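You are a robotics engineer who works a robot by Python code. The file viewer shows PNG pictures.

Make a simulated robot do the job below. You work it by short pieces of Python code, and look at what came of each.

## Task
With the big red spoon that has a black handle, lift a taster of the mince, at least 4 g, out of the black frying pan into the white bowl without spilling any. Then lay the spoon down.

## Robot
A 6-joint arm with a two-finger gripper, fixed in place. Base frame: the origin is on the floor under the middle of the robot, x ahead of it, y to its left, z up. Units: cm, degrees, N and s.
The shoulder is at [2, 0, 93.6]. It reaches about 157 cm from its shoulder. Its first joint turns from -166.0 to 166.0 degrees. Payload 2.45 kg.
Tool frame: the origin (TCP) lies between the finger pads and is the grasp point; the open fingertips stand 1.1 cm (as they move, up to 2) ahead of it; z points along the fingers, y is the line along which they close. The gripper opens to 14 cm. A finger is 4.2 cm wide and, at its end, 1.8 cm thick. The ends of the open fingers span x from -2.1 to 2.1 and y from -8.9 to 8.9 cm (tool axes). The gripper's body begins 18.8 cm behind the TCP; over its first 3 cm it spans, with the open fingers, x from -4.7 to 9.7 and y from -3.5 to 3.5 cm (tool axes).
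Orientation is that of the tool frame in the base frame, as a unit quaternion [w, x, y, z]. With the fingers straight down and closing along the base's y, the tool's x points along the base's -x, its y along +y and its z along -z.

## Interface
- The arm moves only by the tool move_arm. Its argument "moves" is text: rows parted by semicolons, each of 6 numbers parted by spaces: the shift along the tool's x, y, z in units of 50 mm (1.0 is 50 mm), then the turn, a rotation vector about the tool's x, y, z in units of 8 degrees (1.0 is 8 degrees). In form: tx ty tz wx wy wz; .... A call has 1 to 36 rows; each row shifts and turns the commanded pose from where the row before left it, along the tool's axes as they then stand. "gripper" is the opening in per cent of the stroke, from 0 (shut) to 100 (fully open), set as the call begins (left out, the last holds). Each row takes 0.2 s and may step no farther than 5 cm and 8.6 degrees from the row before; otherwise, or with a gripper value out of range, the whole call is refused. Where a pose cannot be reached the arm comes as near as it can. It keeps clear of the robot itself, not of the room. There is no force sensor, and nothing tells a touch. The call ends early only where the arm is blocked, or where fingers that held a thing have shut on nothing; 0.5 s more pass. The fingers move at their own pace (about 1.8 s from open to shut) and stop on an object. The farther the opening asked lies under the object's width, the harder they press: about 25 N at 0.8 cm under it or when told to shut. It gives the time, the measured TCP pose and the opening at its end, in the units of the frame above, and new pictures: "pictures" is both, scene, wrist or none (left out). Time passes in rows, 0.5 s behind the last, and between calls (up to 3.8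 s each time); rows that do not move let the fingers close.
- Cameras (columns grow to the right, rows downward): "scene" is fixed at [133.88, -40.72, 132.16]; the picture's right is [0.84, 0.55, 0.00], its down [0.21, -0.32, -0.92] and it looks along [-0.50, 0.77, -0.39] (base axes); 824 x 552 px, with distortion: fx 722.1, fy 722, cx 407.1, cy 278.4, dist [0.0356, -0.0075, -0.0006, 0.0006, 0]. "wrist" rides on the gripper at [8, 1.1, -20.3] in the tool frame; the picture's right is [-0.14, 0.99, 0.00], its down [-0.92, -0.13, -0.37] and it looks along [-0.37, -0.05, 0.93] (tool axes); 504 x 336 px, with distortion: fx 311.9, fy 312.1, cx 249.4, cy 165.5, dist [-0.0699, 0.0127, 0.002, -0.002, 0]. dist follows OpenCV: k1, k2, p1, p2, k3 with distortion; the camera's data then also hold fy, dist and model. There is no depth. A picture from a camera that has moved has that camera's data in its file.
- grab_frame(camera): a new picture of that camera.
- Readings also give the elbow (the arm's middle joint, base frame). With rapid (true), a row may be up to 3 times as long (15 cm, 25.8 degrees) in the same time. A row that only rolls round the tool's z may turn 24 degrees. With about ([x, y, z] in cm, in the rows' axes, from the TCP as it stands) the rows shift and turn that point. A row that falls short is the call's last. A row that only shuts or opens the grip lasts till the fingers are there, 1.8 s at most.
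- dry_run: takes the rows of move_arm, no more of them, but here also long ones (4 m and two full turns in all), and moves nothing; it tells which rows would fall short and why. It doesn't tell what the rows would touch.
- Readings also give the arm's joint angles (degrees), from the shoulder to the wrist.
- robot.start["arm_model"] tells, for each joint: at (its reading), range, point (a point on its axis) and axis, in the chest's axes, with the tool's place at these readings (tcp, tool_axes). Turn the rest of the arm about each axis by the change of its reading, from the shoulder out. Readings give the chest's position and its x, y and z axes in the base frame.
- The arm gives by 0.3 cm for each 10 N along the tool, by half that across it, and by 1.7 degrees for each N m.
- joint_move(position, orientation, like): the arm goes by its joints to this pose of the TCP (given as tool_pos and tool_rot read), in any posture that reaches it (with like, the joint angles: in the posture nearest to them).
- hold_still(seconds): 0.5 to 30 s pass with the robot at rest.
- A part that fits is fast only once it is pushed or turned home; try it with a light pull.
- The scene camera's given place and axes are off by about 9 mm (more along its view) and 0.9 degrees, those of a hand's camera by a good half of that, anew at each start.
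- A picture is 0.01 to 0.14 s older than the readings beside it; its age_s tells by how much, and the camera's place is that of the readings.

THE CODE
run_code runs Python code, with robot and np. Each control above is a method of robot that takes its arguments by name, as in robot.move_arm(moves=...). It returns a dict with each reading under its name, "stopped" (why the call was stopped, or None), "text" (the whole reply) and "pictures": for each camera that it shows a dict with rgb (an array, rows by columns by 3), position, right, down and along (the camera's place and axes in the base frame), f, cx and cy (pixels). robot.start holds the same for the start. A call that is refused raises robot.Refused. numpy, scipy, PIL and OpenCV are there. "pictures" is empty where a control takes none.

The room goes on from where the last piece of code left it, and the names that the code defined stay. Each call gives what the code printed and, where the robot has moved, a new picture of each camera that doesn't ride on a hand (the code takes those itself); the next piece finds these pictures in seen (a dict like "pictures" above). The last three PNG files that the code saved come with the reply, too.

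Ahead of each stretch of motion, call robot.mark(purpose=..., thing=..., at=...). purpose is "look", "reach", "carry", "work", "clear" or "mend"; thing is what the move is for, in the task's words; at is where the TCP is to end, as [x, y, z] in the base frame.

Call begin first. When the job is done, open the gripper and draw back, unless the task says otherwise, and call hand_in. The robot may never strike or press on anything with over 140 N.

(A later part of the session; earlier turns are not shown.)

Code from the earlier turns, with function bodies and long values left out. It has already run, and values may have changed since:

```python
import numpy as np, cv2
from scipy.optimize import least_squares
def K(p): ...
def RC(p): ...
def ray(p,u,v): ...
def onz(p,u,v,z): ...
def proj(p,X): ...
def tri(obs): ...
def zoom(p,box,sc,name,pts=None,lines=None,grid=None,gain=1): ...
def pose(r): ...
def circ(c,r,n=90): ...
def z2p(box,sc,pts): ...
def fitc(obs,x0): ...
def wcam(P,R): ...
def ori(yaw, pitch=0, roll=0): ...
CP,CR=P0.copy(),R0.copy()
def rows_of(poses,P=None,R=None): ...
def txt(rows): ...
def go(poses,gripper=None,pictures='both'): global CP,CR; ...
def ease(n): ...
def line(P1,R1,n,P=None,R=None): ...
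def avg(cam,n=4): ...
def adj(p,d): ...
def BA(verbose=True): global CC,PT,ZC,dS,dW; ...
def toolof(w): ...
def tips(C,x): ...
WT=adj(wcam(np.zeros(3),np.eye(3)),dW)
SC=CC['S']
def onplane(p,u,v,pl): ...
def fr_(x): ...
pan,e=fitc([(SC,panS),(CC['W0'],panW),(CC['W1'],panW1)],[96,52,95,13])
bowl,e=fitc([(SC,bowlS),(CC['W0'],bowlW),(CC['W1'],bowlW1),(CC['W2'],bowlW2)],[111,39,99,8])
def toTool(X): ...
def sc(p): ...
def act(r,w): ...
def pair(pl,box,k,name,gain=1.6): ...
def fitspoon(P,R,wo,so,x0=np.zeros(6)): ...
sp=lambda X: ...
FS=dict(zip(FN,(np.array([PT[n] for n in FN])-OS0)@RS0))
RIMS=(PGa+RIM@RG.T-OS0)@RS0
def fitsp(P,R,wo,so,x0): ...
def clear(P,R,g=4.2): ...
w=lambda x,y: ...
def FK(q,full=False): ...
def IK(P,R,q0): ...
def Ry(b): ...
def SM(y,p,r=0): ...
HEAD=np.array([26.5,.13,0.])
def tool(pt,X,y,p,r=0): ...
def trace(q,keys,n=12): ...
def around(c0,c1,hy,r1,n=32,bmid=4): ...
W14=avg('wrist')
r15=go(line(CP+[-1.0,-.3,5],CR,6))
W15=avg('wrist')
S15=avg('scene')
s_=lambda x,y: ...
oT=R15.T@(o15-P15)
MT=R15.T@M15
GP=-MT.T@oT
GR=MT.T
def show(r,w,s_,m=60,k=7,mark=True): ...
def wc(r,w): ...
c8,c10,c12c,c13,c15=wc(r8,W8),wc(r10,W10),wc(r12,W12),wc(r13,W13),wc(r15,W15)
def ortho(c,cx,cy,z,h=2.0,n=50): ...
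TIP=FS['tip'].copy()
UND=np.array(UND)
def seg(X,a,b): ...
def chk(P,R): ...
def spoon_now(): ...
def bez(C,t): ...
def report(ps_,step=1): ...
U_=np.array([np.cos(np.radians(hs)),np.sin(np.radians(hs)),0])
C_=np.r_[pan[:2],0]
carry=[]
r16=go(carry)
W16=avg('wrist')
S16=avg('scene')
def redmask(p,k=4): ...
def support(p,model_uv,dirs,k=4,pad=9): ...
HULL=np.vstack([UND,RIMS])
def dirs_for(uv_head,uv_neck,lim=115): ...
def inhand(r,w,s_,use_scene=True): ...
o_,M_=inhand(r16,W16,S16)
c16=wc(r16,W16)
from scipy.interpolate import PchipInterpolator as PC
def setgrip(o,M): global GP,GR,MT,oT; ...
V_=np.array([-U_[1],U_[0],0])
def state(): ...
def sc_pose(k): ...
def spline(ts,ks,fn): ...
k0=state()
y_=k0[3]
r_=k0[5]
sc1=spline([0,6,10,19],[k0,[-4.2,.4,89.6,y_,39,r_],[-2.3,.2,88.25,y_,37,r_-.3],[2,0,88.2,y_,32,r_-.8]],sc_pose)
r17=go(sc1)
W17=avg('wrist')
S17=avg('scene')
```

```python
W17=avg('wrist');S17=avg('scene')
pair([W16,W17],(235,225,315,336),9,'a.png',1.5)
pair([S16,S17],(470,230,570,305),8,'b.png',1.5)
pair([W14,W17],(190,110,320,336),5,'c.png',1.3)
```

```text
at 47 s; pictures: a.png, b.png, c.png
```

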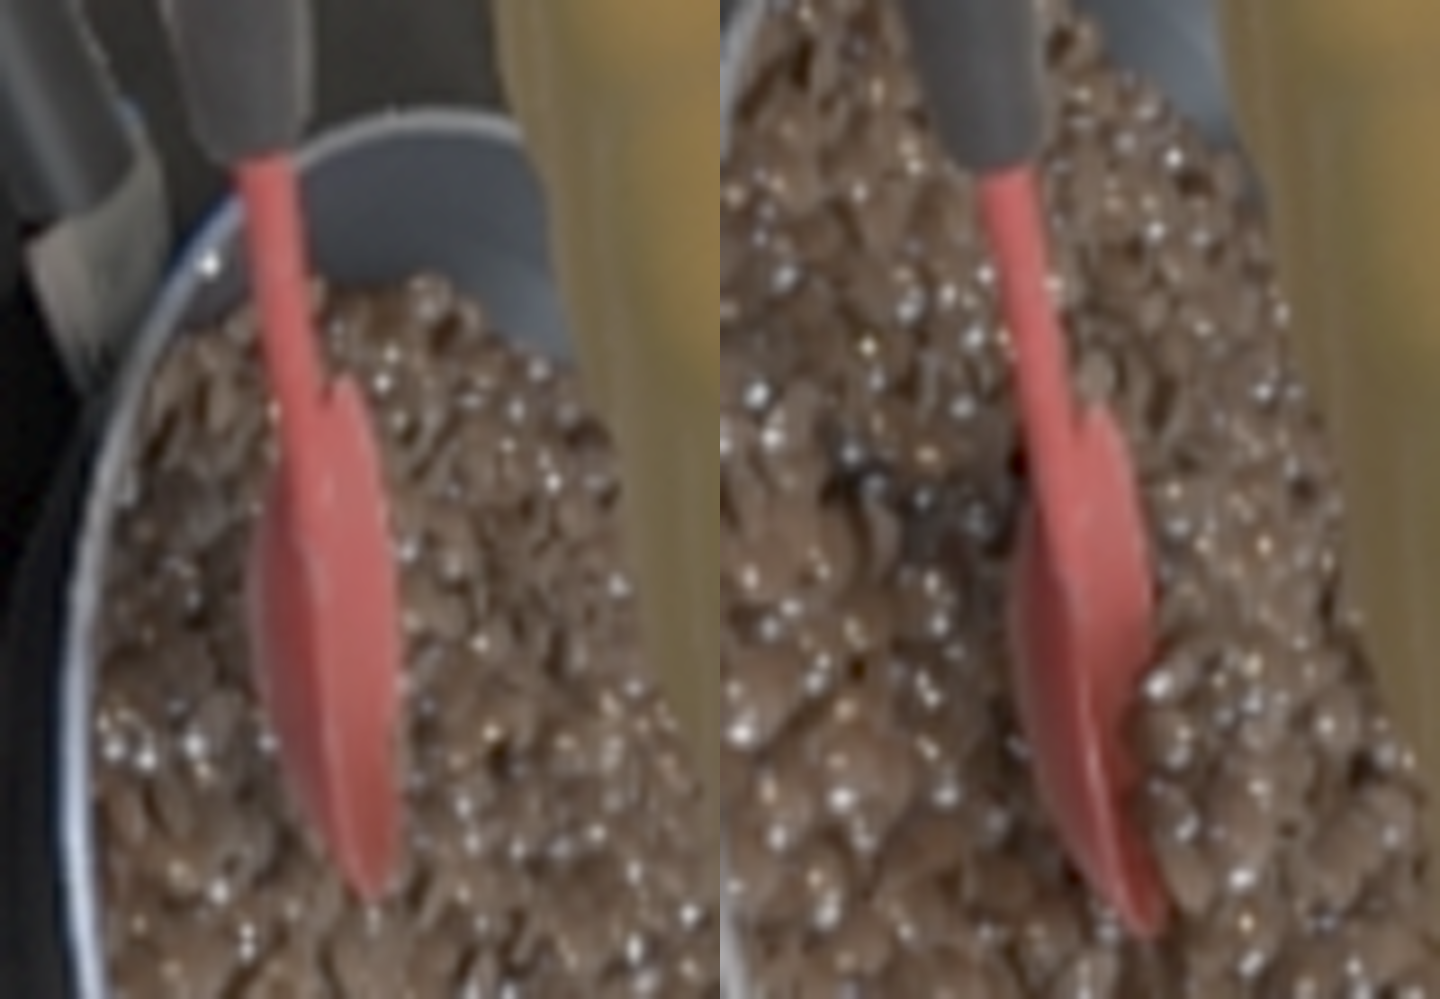

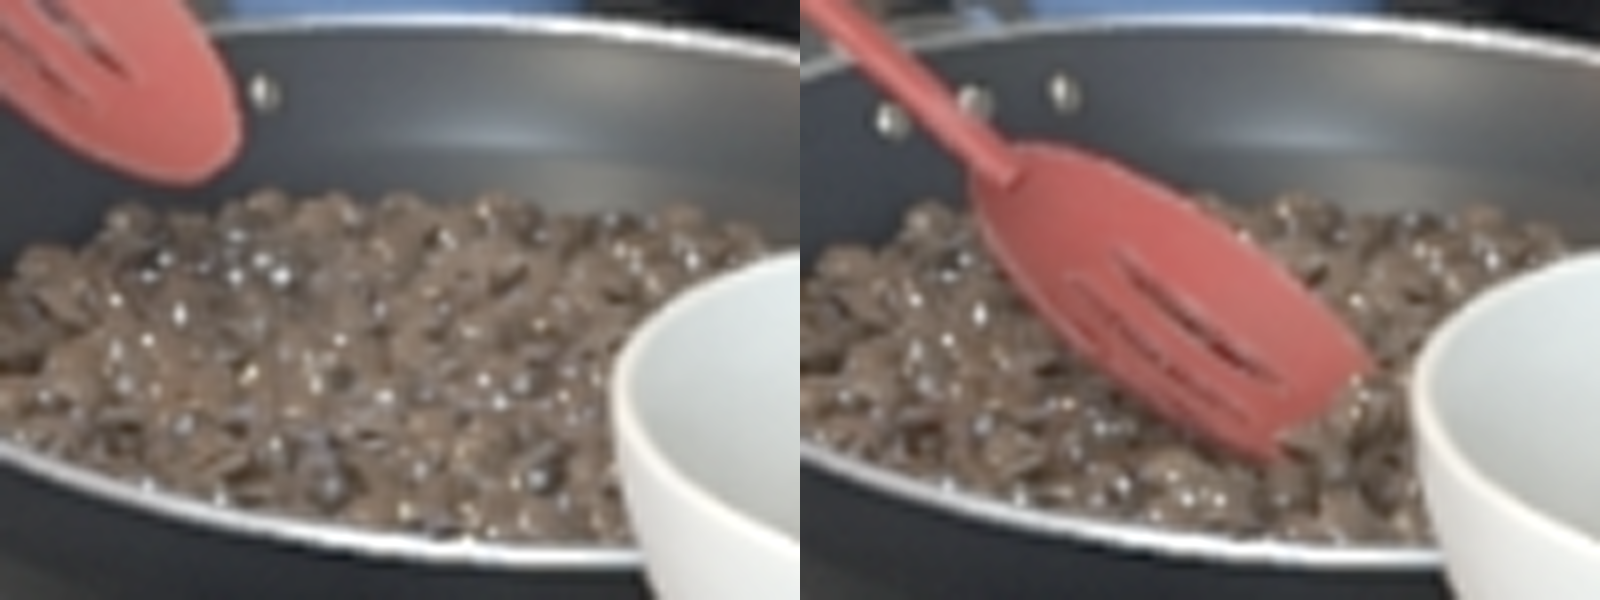

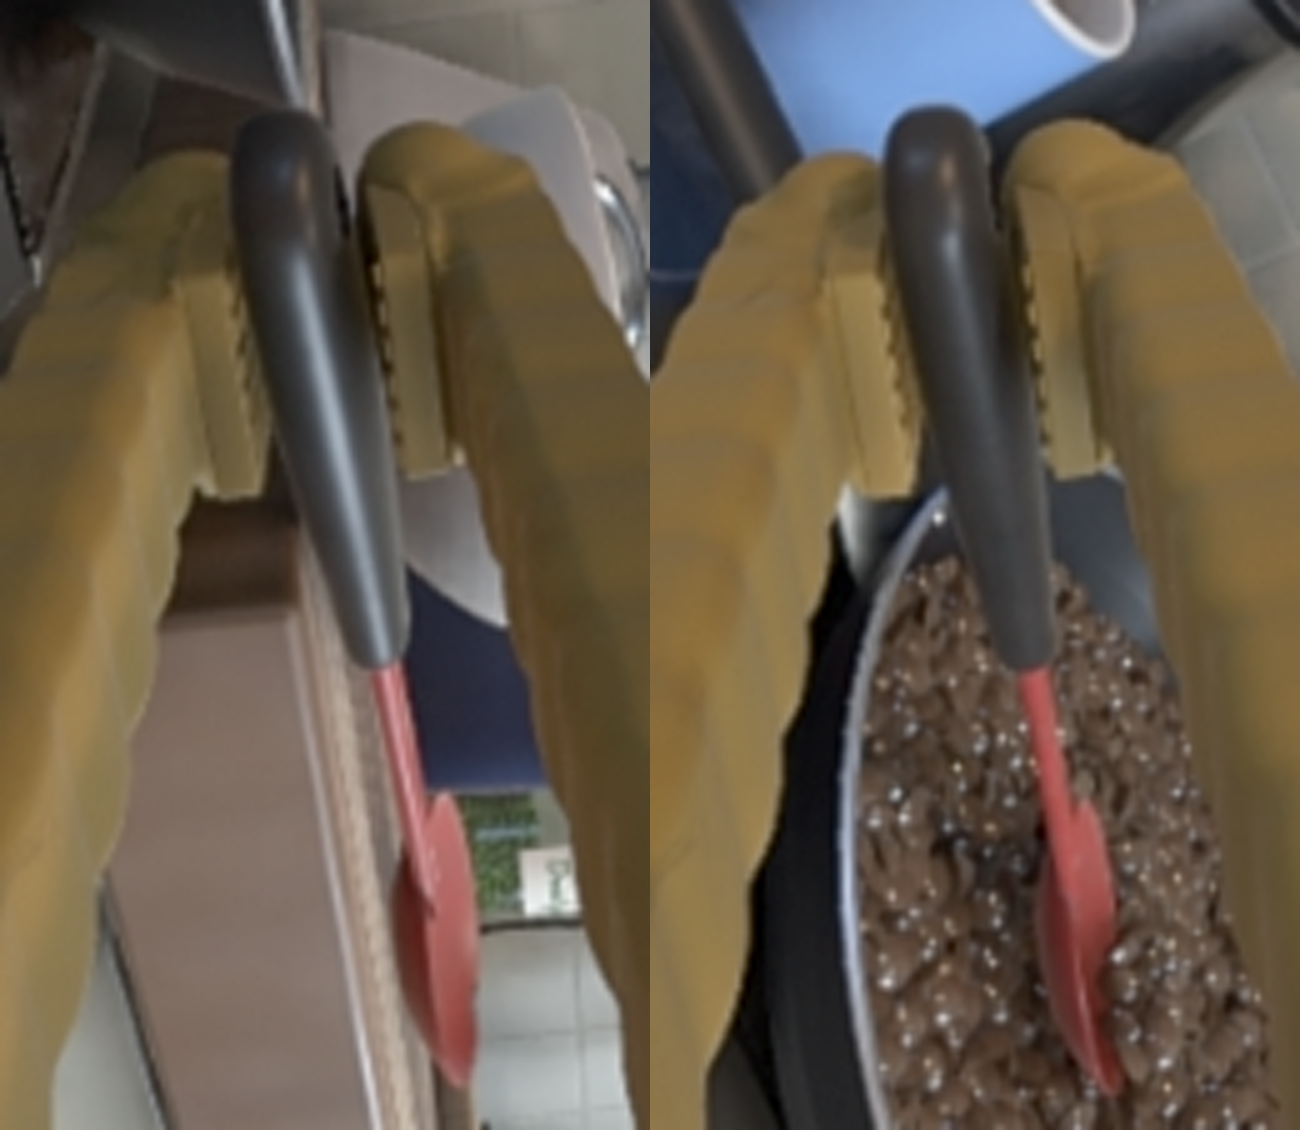

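```python
k0=state(); print(k0); y_=k0[3]; r_=k0[5]
sc2=spline([0,6,12,17,22,29,35],[k0,[5,0,87.9,y_,29,r_],[8.2,0,87.9,y_,23,r_],[9.9,0,88.0,y_,17.5,r_],[10.7,0,88.9,y_,13.3,r_],[9.3,0,91.8,y_,6.5,r_-.3],[8,0,94.2,y_,2.5,r_-.5]],sc_pose)
report(sc2)
assert min(chk(*p)[1] for p in sc2)>.45
robot.mark(purpose='work',thing='scoop mince in the frying pan with the spoon',at=[round(float(v),1) for v in sc2[-1][0]])
r18=go(sc2)
W18=avg('wrist',2);S18=avg('scene',2)
show(r18,W18,S18)
pair([W16,W18],(235,225,315,336),9,'c.png',1.5)
```

```text
[ 2.    0.   88.2  -3.36 32.    1.53]
0 tip [97.8 54.5 88.3] q [-26.  22.   0. 125. 126.  49. -37.] bowl,pan,handle,low,fing [16.    3.2   6.13 88.18 98.65]
1 tip [98.2 54.5 88.3] q [-26.  23.   0. 125. 127.  50. -38.] bowl,pan,handle,low,fing [15.76  3.26  6.26 88.12 98.44]
2 tip [98.7 54.4 88.2] q [-26.  23.   0. 125. 127.  50. -38.] bowl,pan,handle,low,fing [15.42  3.35  6.32 88.05 98.15]
3 tip [99.4 54.4 88.1] q [-26.  24.   0. 125. 127.  50. -39.] bowl,pan,handle,low,fing [15.03  3.43  6.38 87.98 97.8 ]
4 tip [100.   54.3  88.1] q [-25.  24.   0. 124. 128.  51. -41.] bowl,pan,handle,low,fing [14.63  3.51  6.44 87.92 97.46]
5 tip [100.6  54.3  88.1] q [-25.  25.   0. 124. 128.  51. -42.] bowl,pan,handle,low,fing [14.28  3.56  6.49 87.9  97.15]
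6 tip [101.1  54.2  88.1] q [-25.  25.   0. 124. 129.  52. -43.] bowl,pan,handle,low,fing [13.94  3.38  6.42 87.9  96.82]
7 tip [101.7  54.2  88.1] q [-25.  26.   0. 124. 129.  52. -44.] bowl,pan,handle,low,fing [13.59  3.14  6.2  87.9  96.43]
8 tip [102.3  54.1  88.1] q [-25.  26.   0. 124. 130.  53. -46.] bowl,pan,handle,low,fing [13.25  2.94  5.98 87.9  96.  ]
9 tip [102.8  54.1  88.1] q [-25.  27.   0. 124. 131.  54. -48.] bowl,pan,handle,low,fing [12.92  2.8   5.78 87.9  95.53]
10 tip [103.3  54.   88.2] q [-25.  27.   0. 124. 131.  54. -50.] bowl,pan,handle,low,fing [12.61  2.64  5.62 87.9  95.07]
11 tip [103.8  54.   88.2] q [-25.  28.   0. 124. 132.  55. -52.] bowl,pan,handle,low,fing [12.35  2.45  5.49 87.9  94.62]
12 tip [104.2  54.   88.3] q [-25.  29.   0. 124. 133.  56. -54.] bowl,pan,handle,low,fing [12.11  2.23  5.38 87.9  94.17]
13 tip [104.6  53.9  88.3] q [-25.  29.   0. 124. 134.  57. -55.] bowl,pan,handle,low,fing [11.89  1.87  5.29 87.92 93.71]
14 tip [104.9  53.9  88.4] q [-25.  30.   0. 125. 134.  57. -57.] bowl,pan,handle,low,fing [11.68  1.51  5.2  87.94 93.26]
15 tip [105.2  53.9  88.5] q [-25.  30.   0. 125. 135.  58. -59.] bowl,pan,handle,low,fing [11.49  1.2   5.13 87.97 92.84]
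16 tip [105.5  53.8  88.6] q [-25.  31.   0. 125. 136.  59. -61.] bowl,pan,handle,low,fing [11.33  0.95  5.05 88.   92.45]
17 tip [105.7  53.8  88.7] q [-25.  31.   0. 125. 136.  60. -62.] bowl,pan,handle,low,fing [11.16  0.75  5.02 88.08 92.17]
18 tip [105.9  53.8  88.9] q [-25.  31.   0. 125. 137.  60. -63.] bowl,pan,handle,low,fing [10.96  0.62  5.   88.22 91.98]
19 tip [106.1  53.8  89.1] q [-25.  32.   0. 125. 137.  61. -64.] bowl,pan,handle,low,fing [10.75  0.63  4.99 88.42 91.86]
20 tip [106.2  53.8  89.4] q [-25.  32.   0. 125. 138.  61. -65.] bowl,pan,handle,low,fing [10.54  0.73  5.   88.65 91.77]
21 tip [106.3  53.8  89.7] q [-25.  32.   0. 125. 138.  62. -67.] bowl,pan,handle,low,fing [10.37  0.78  4.99 88.9  91.67]
22 tip [106.2  53.8  90.1] q [-25.  32.   0. 126. 139.  63. -68.] bowl,pan,handle,low,fing [10.22  0.71  4.98 89.19 91.59]
23 tip [106.1  53.8  90.5] q [-25.  32.   0. 126. 139.  63. -69.] bowl,pan,handle,low,fing [10.07  0.67  4.98 89.56 91.56]
24 tip [105.9  53.8  91. ] q [-25.  33.   0. 126. 140.  64. -71.] bowl,pan,handle,low,fing [ 9.92  0.72  5.   89.98 91.58]
25 tip [105.6  53.8  91.6] q [-25.  33.   0. 127. 140.  65. -72.] bowl,pan,handle,low,fing [ 9.78  0.75  5.02 90.44 91.63]
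26 tip [105.4  53.8  92.1] q [-26.  33.   0. 127. 141.  65. -74.] bowl,pan,handle,low,fing [ 9.65  0.86  5.05 90.91 91.72]
27 tip [105.1  53.9  92.7] q [-26.  33.   0. 127. 141.  66. -75.] bowl,pan,handle,low,fing [ 9.54  0.97  5.1  91.37 91.81]
28 tip [104.9  53.9  93.2] q [-26.  33.   0. 128. 142.  66. -76.] bowl,pan,handle,low,fing [ 9.47  1.1   5.15 91.8  91.92]
29 tip [104.7  53.9  93.7] q [-26.  33.   0. 128. 142.  67. -77.] bowl,pan,handle,low,fing [ 9.42  1.27  5.22 92.26 92.06]
30 tip [104.4  53.9  94.3] q [-26.  32.   0. 128. 143.  67. -78.] bowl,pan,handle,low,fing [ 9.41  1.5   5.33 92.78 92.25]
31 tip [104.1  54.   94.9] q [-26.  32.   0. 129. 143.  68. -79.] bowl,pan,handle,low,fing [ 9.44  1.75  5.47 93.31 92.42]
32 tip [103.8  54.   95.4] q [-26.  32.   0. 129. 143.  68. -80.] bowl,pan,handle,low,fing [ 9.47  1.98  5.61 93.76 92.56]
33 tip [103.7  54.   95.8] q [-27.  32.   0. 129. 144.  68. -81.] bowl,pan,handle,low,fing [ 9.5   2.15  5.72 94.08 92.66]
34 tip [103.6  54.   95.9] q [-27.  32.   0. 129. 144.  68. -81.] bowl,pan,handle,low,fing [ 9.51  2.22  5.77 94.2  92.7 ]
t 54.8 stopped None pos [74.47 56.04 96.09] err [ 0.02 -0.01 -0.07] roterr [0.05 0.02 0.1 ] grip 1.33 q [-26.6, 32.2, 0.0, 129.2, 143.6, 68.3, -80.6]
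tip [103.56  53.98  95.81] head [98.48 54.32 94.95] ypr [-3.37  2.64  1.05]
at 55 s; pictures: scene, a.png, b.png, c.png
```

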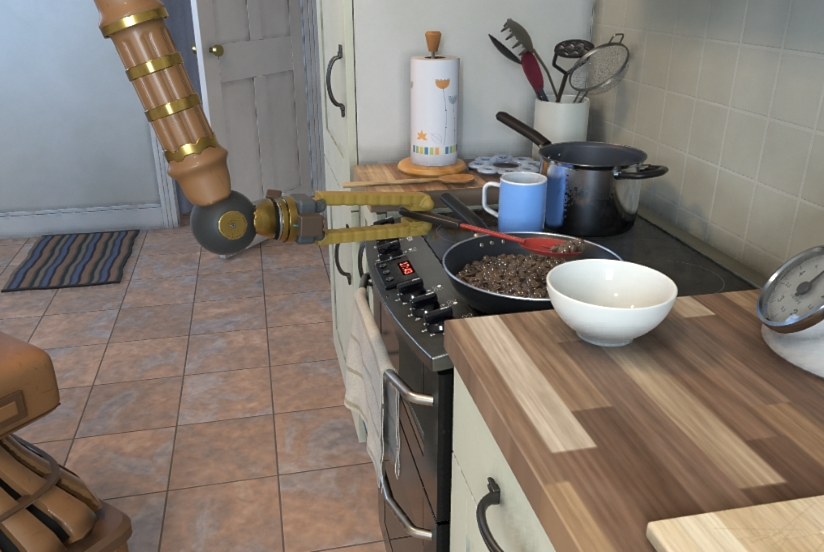

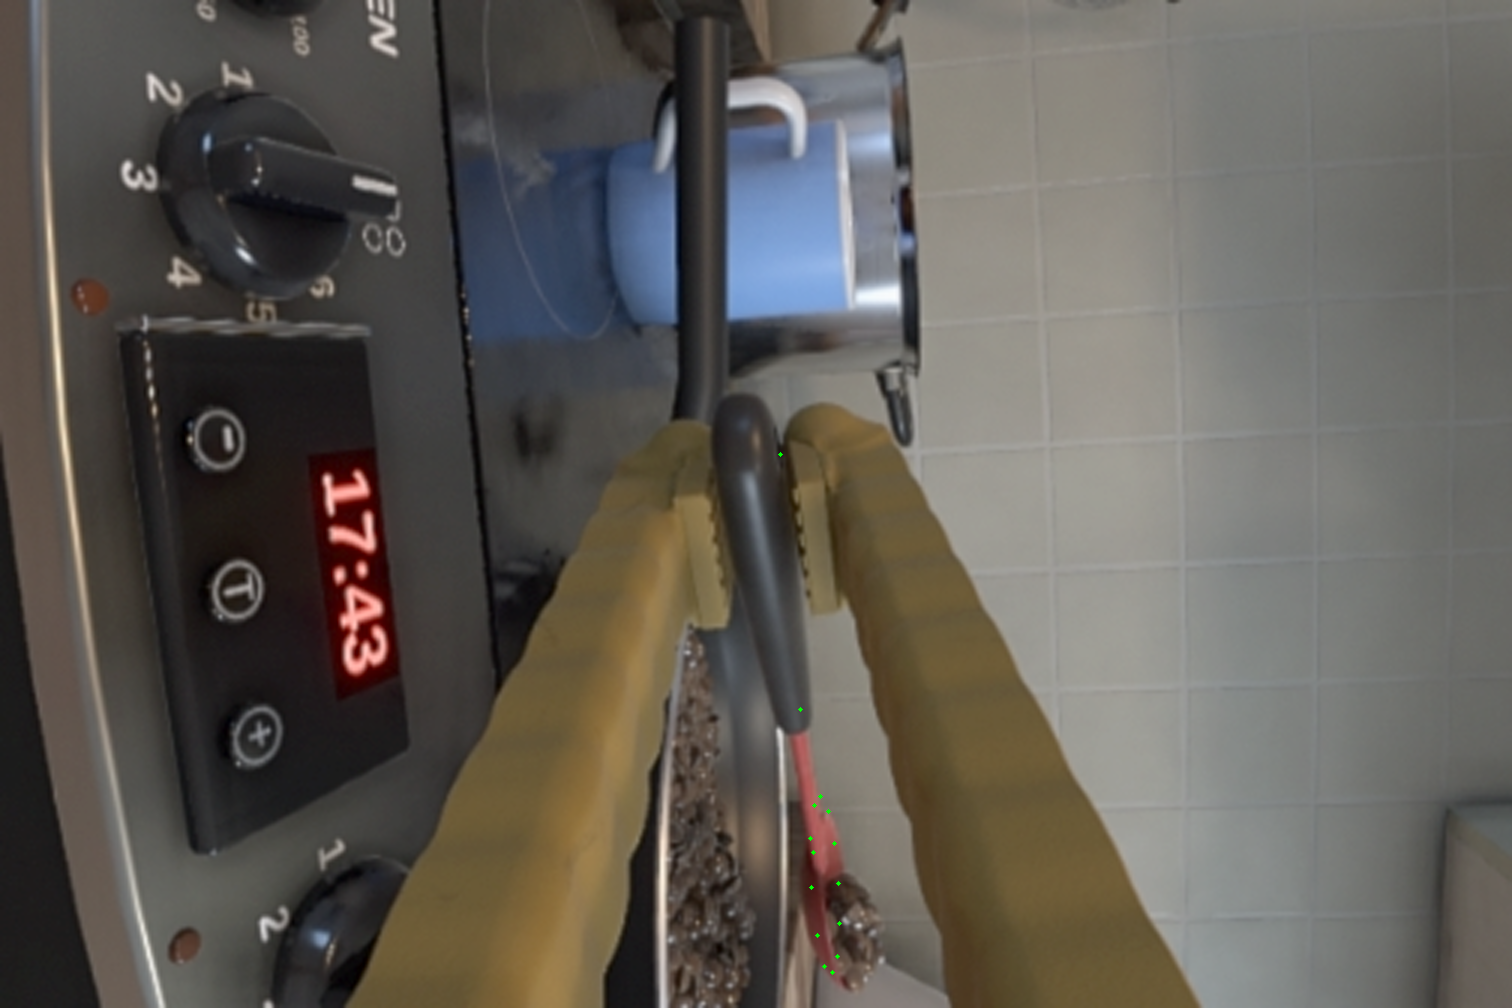

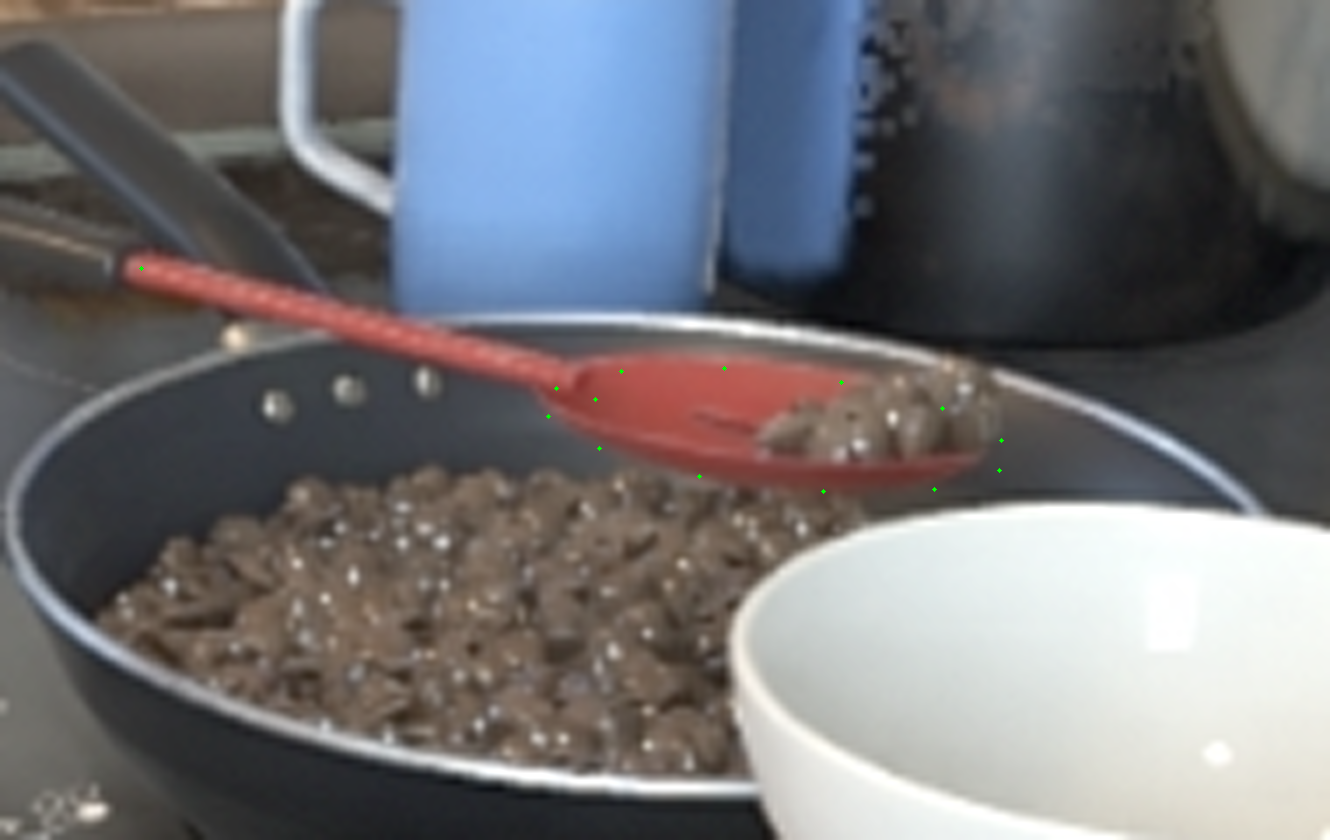

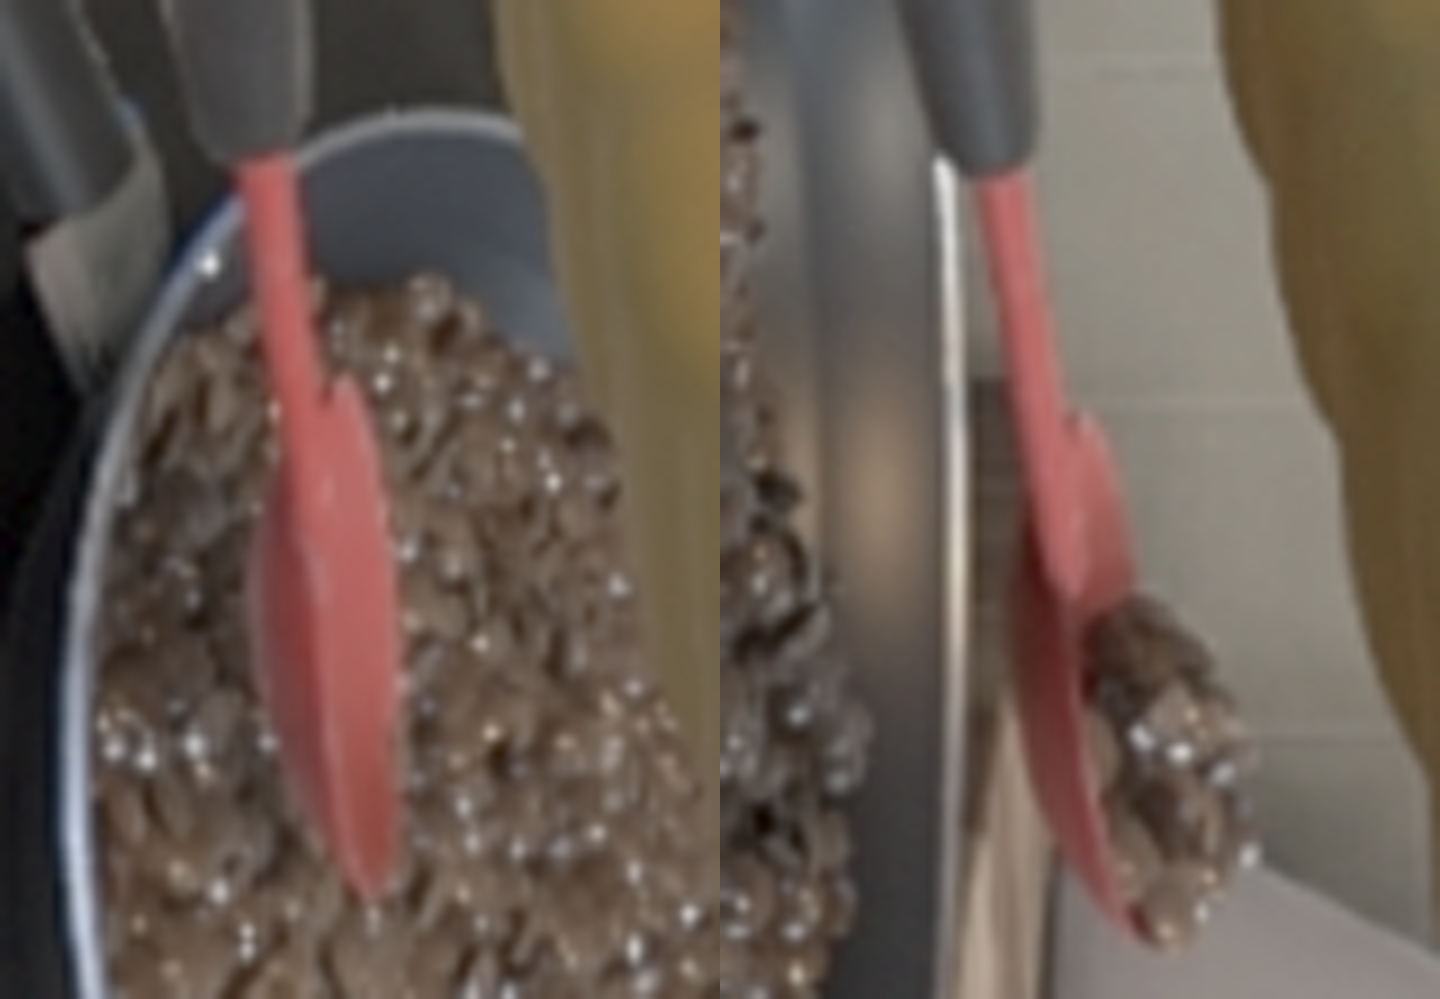

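```python
W18=avg('wrist');S18=avg('scene')
tt=np.linspace(0,2*np.pi,400); RD_=np.c_[26.52+5.03*np.cos(tt),.15+3.3*np.sin(tt),.67+.084*5.03*np.cos(tt)]
def rimfit(r,w,wr,sr,wp,spn):
    P,R=act(r,w); piv=np.array([2.2,0,0])
    def T(x):
        M=MT@SM(*x[:3]); return oT+MT@piv-M@piv+MT@np.array([x[3],0,0]),M
    def f(x):
        o,M=T(x); pw=lambda X:proj(WT,o+np.atleast_2d(X)@M.T); pS=lambda X:proj(SC,P+x[4:7]+(o+np.atleast_2d(X)@M.T)@R.T)
        a,b=pw(RD_),pS(RD_)
        return np.r_[[np.linalg.norm(a-q,axis=1).min() for q in wr],[np.linalg.norm(b-q,axis=1).min() for q in sr],np.ravel([pw(FS[n])[0]-q for n,q in wp.items()]),np.ravel([pS(FS[n])[0]-q for n,q in spn.items()]),x/[5,3,5,.3,.15,.15,.15]]
    res=least_squares(f,[-1,-1,-2,0,0,0,0],loss='soft_l1',diff_step=None); print(res.x,res.fun); return T(res.x)
u=proj(SC,act(r18,W18)[0]+(oT+RIMS@MT.T)@act(r18,W18)[1].T).mean(0).astype(int); bx=(u[0]-110,u[1]-60)
sr=z2p(bx,7,[(560,402),(620,430),(700,449),(800,460),(900,460),(610,358),(700,352),(780,358),(850,370)])
wr=z2p((235,225),9,[(x-720,y) for x,y in [(1082,412),(1110,465),(1135,560),(1075,650),(1085,760),(1105,855),(1150,945)]])
o_,M_=rimfit(r18,W18,wr,sr,{'neckmid':z2p((235,225),9,[(282,168)])[0]},{'neck':z2p(bx,7,[(135,254)])[0],'shaftend':z2p(bx,7,[(585,372)])[0]})
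setgrip(o_,M_); print(state())
show(r18,W18,S18)
zoom(S18,(510,225,600,270),16,'c.png',gain=1.4)
# wall cupboard's front lower corner
print('cupboard',[ (X.round(1),sp(X).round(1)) for X in (tri([(c15,436.5,56.5),(wc(r18,W18),483,269),(c13,459,55)])[0],)])
```

```text
[-1.72 -1.22 -2.69  0.15 -0.07  0.01  0.24] [ 0.48  0.43  0.16  0.14  0.28  0.07  0.27  0.89  0.13  0.29  0.25  0.08
  0.35  0.33  0.26  0.21 -1.05 -3.84  0.55  0.06  0.27  0.9  -0.34 -0.41
 -0.54  0.5  -0.47  0.08  1.58]
[ 8.16 -0.84 94.68 -5.11  1.31 -1.73]
tip [103.65  53.13  96.41] head [98.6  53.58 95.44] ypr [-5.12  1.44 -1.72]
cupboard [(array([134.1,  69.2, 141.7]), array([-5.9, 52.2, 49.7]))]
at 55 s; pictures: a.png, b.png, c.png
```

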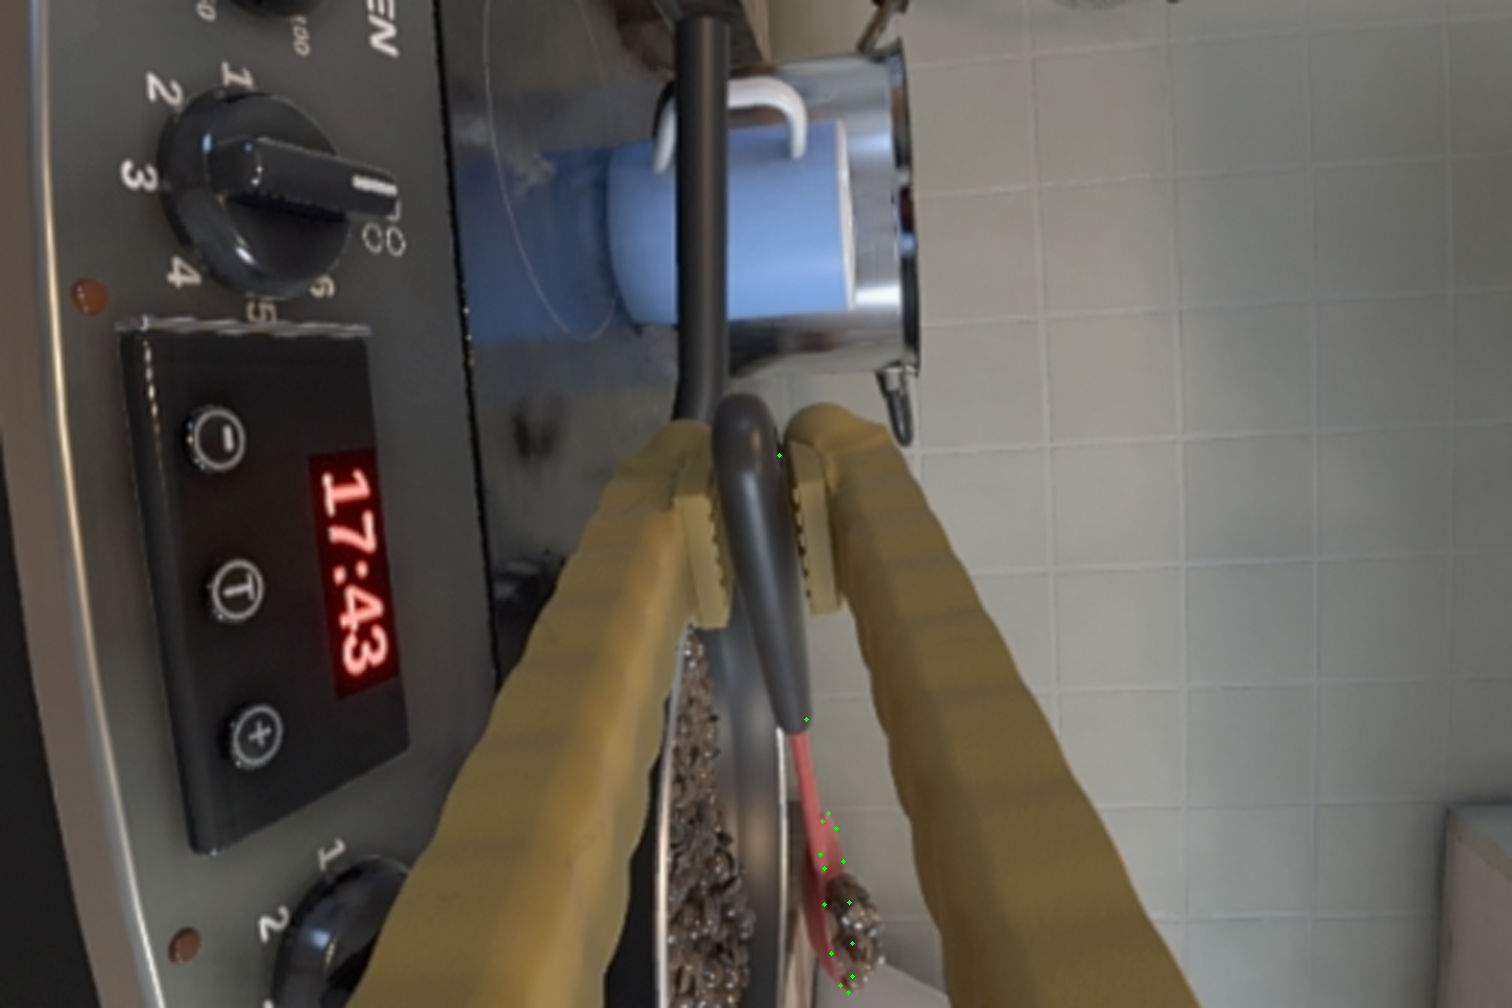

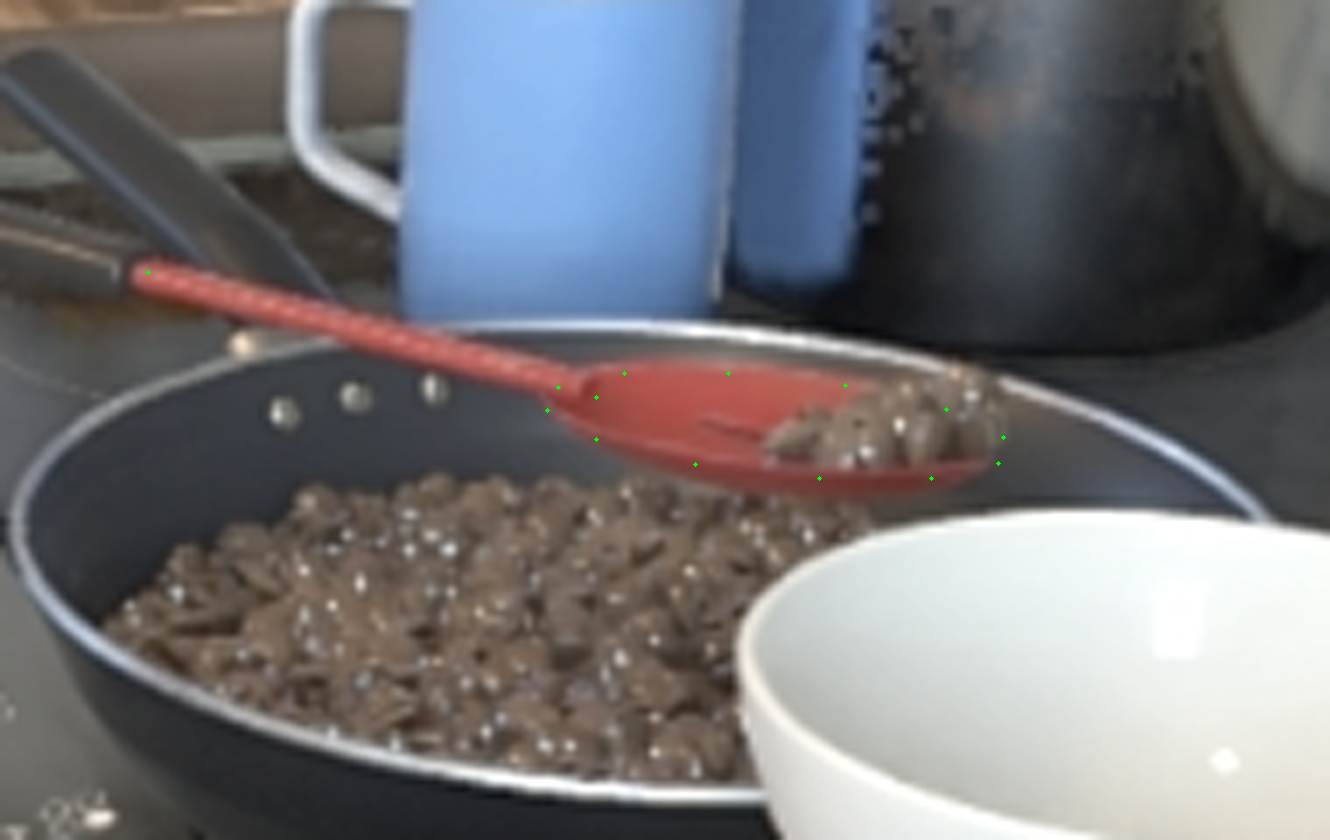

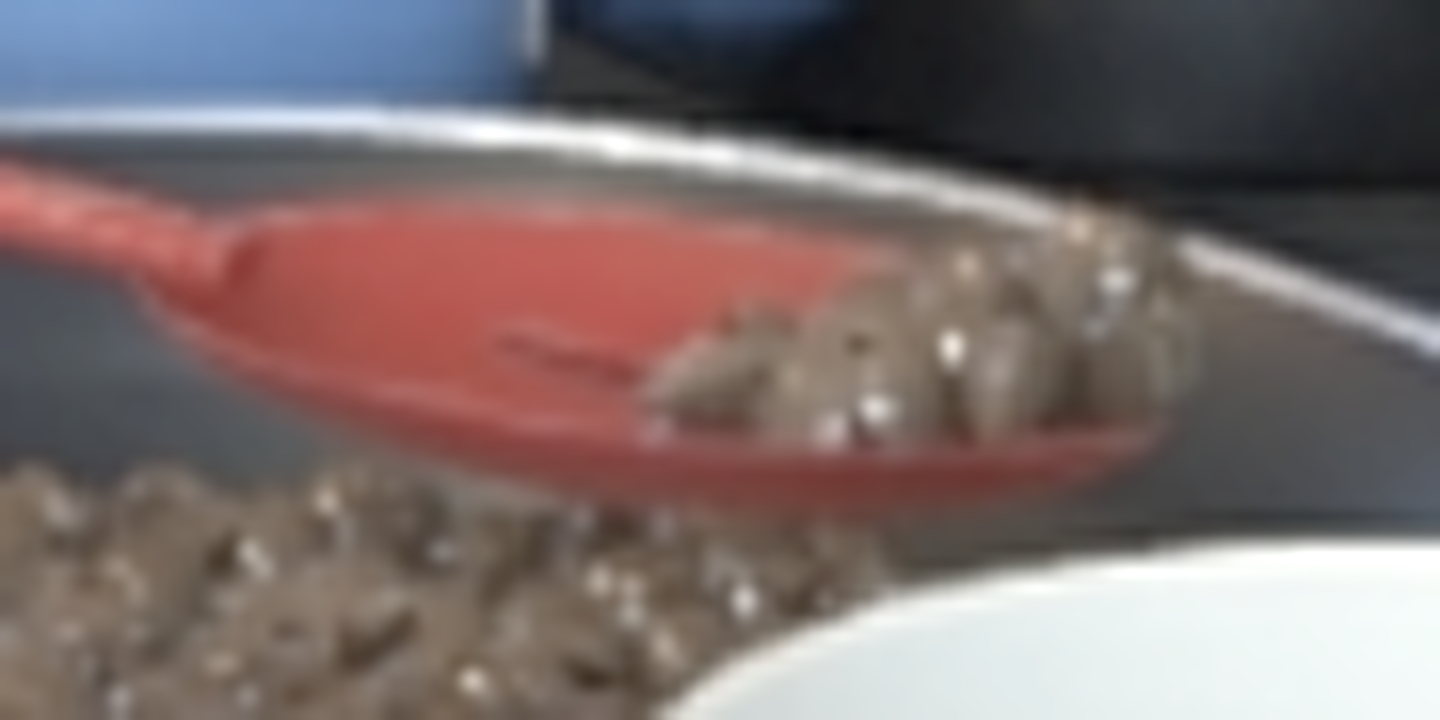

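```python
LOAD=np.array([29.,.13,.3])
def lstate():
    o,M,e=spoon_now(); return np.r_[o+M@LOAD,e]
lpose=lambda k:tool(LOAD,k[:3],*k[3:])
k0=lstate(); print(k0)
k1=np.array([100.6,51.3,102.3,-7,-8,0])
up=[lpose(k0+(k1-k0)*u) for u in ease(13)]
report(up,2)
robot.mark(purpose='carry',thing='taster of mince on the spoon to the white bowl',at=[round(float(v),1) for v in lpose([*bowl[:2],102.3,-15,-5,0])[0]])
r19=go(up)
W19=avg('wrist',2);S19=avg('scene',2)
show(r19,W19,S19)
pair([W18,W19],(235,225,315,336),9,'c.png',1.5)
```

```text
[101.14  53.39  95.78  -5.11   1.31  -1.73]
0 tip [103.7  53.1  96.6] q [-27.  32.   0. 129. 144.  69. -81.] bowl,pan,handle,low,fing [ 8.64  2.42  6.08 94.77 92.73]
2 tip [103.6  52.9  97.4] q [-27.  32.   0. 130. 144.  69. -82.] bowl,pan,handle,low,fing [ 8.33  2.8   6.44 95.44 92.96]
4 tip [103.5  52.5  98.8] q [-27.  32.   0. 130. 145.  71. -84.] bowl,pan,handle,low,fing [ 7.91  3.48  7.1  96.61 93.37]
6 tip [103.3  51.9 100.4] q [-27.  32.   0. 130. 146.  72. -86.] bowl,pan,handle,low,fing [ 7.7   4.29  7.91 98.02 93.87]
8 tip [103.1  51.5 101.9] q [-27.  32.   0. 131. 147.  74. -89.] bowl,pan,handle,low,fing [ 7.81  4.97  8.47 99.33 93.75]
10 tip [103.   51.1 103. ] q [-27.  32.   0. 131. 147.  75. -90.] bowl,pan,handle,low,fing [  8.07   5.09   8.58 100.26  93.62]
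12 tip [103.   51.  103.4] q [-27.  32.   0. 131. 147.  75. -91.] bowl,pan,handle,low,fing [  8.2    5.14   8.62 100.59  93.58]
t 57.8 stopped None pos [74.38 54.64 98.26] err [ 0.07 -0.18 -0.09] roterr [ 0.09  0.25 -0.2 ] grip 1.33 q [-26.5, 32.3, 0.0, 131.0, 147.0, 74.9, -90.6]
tip [102.95  51.01 103.47] head [ 98.14  51.6  101.69] ypr [-6.77 -8.09 -0.19]
at 58 s; pictures: scene, a.png, b.png, c.png
```

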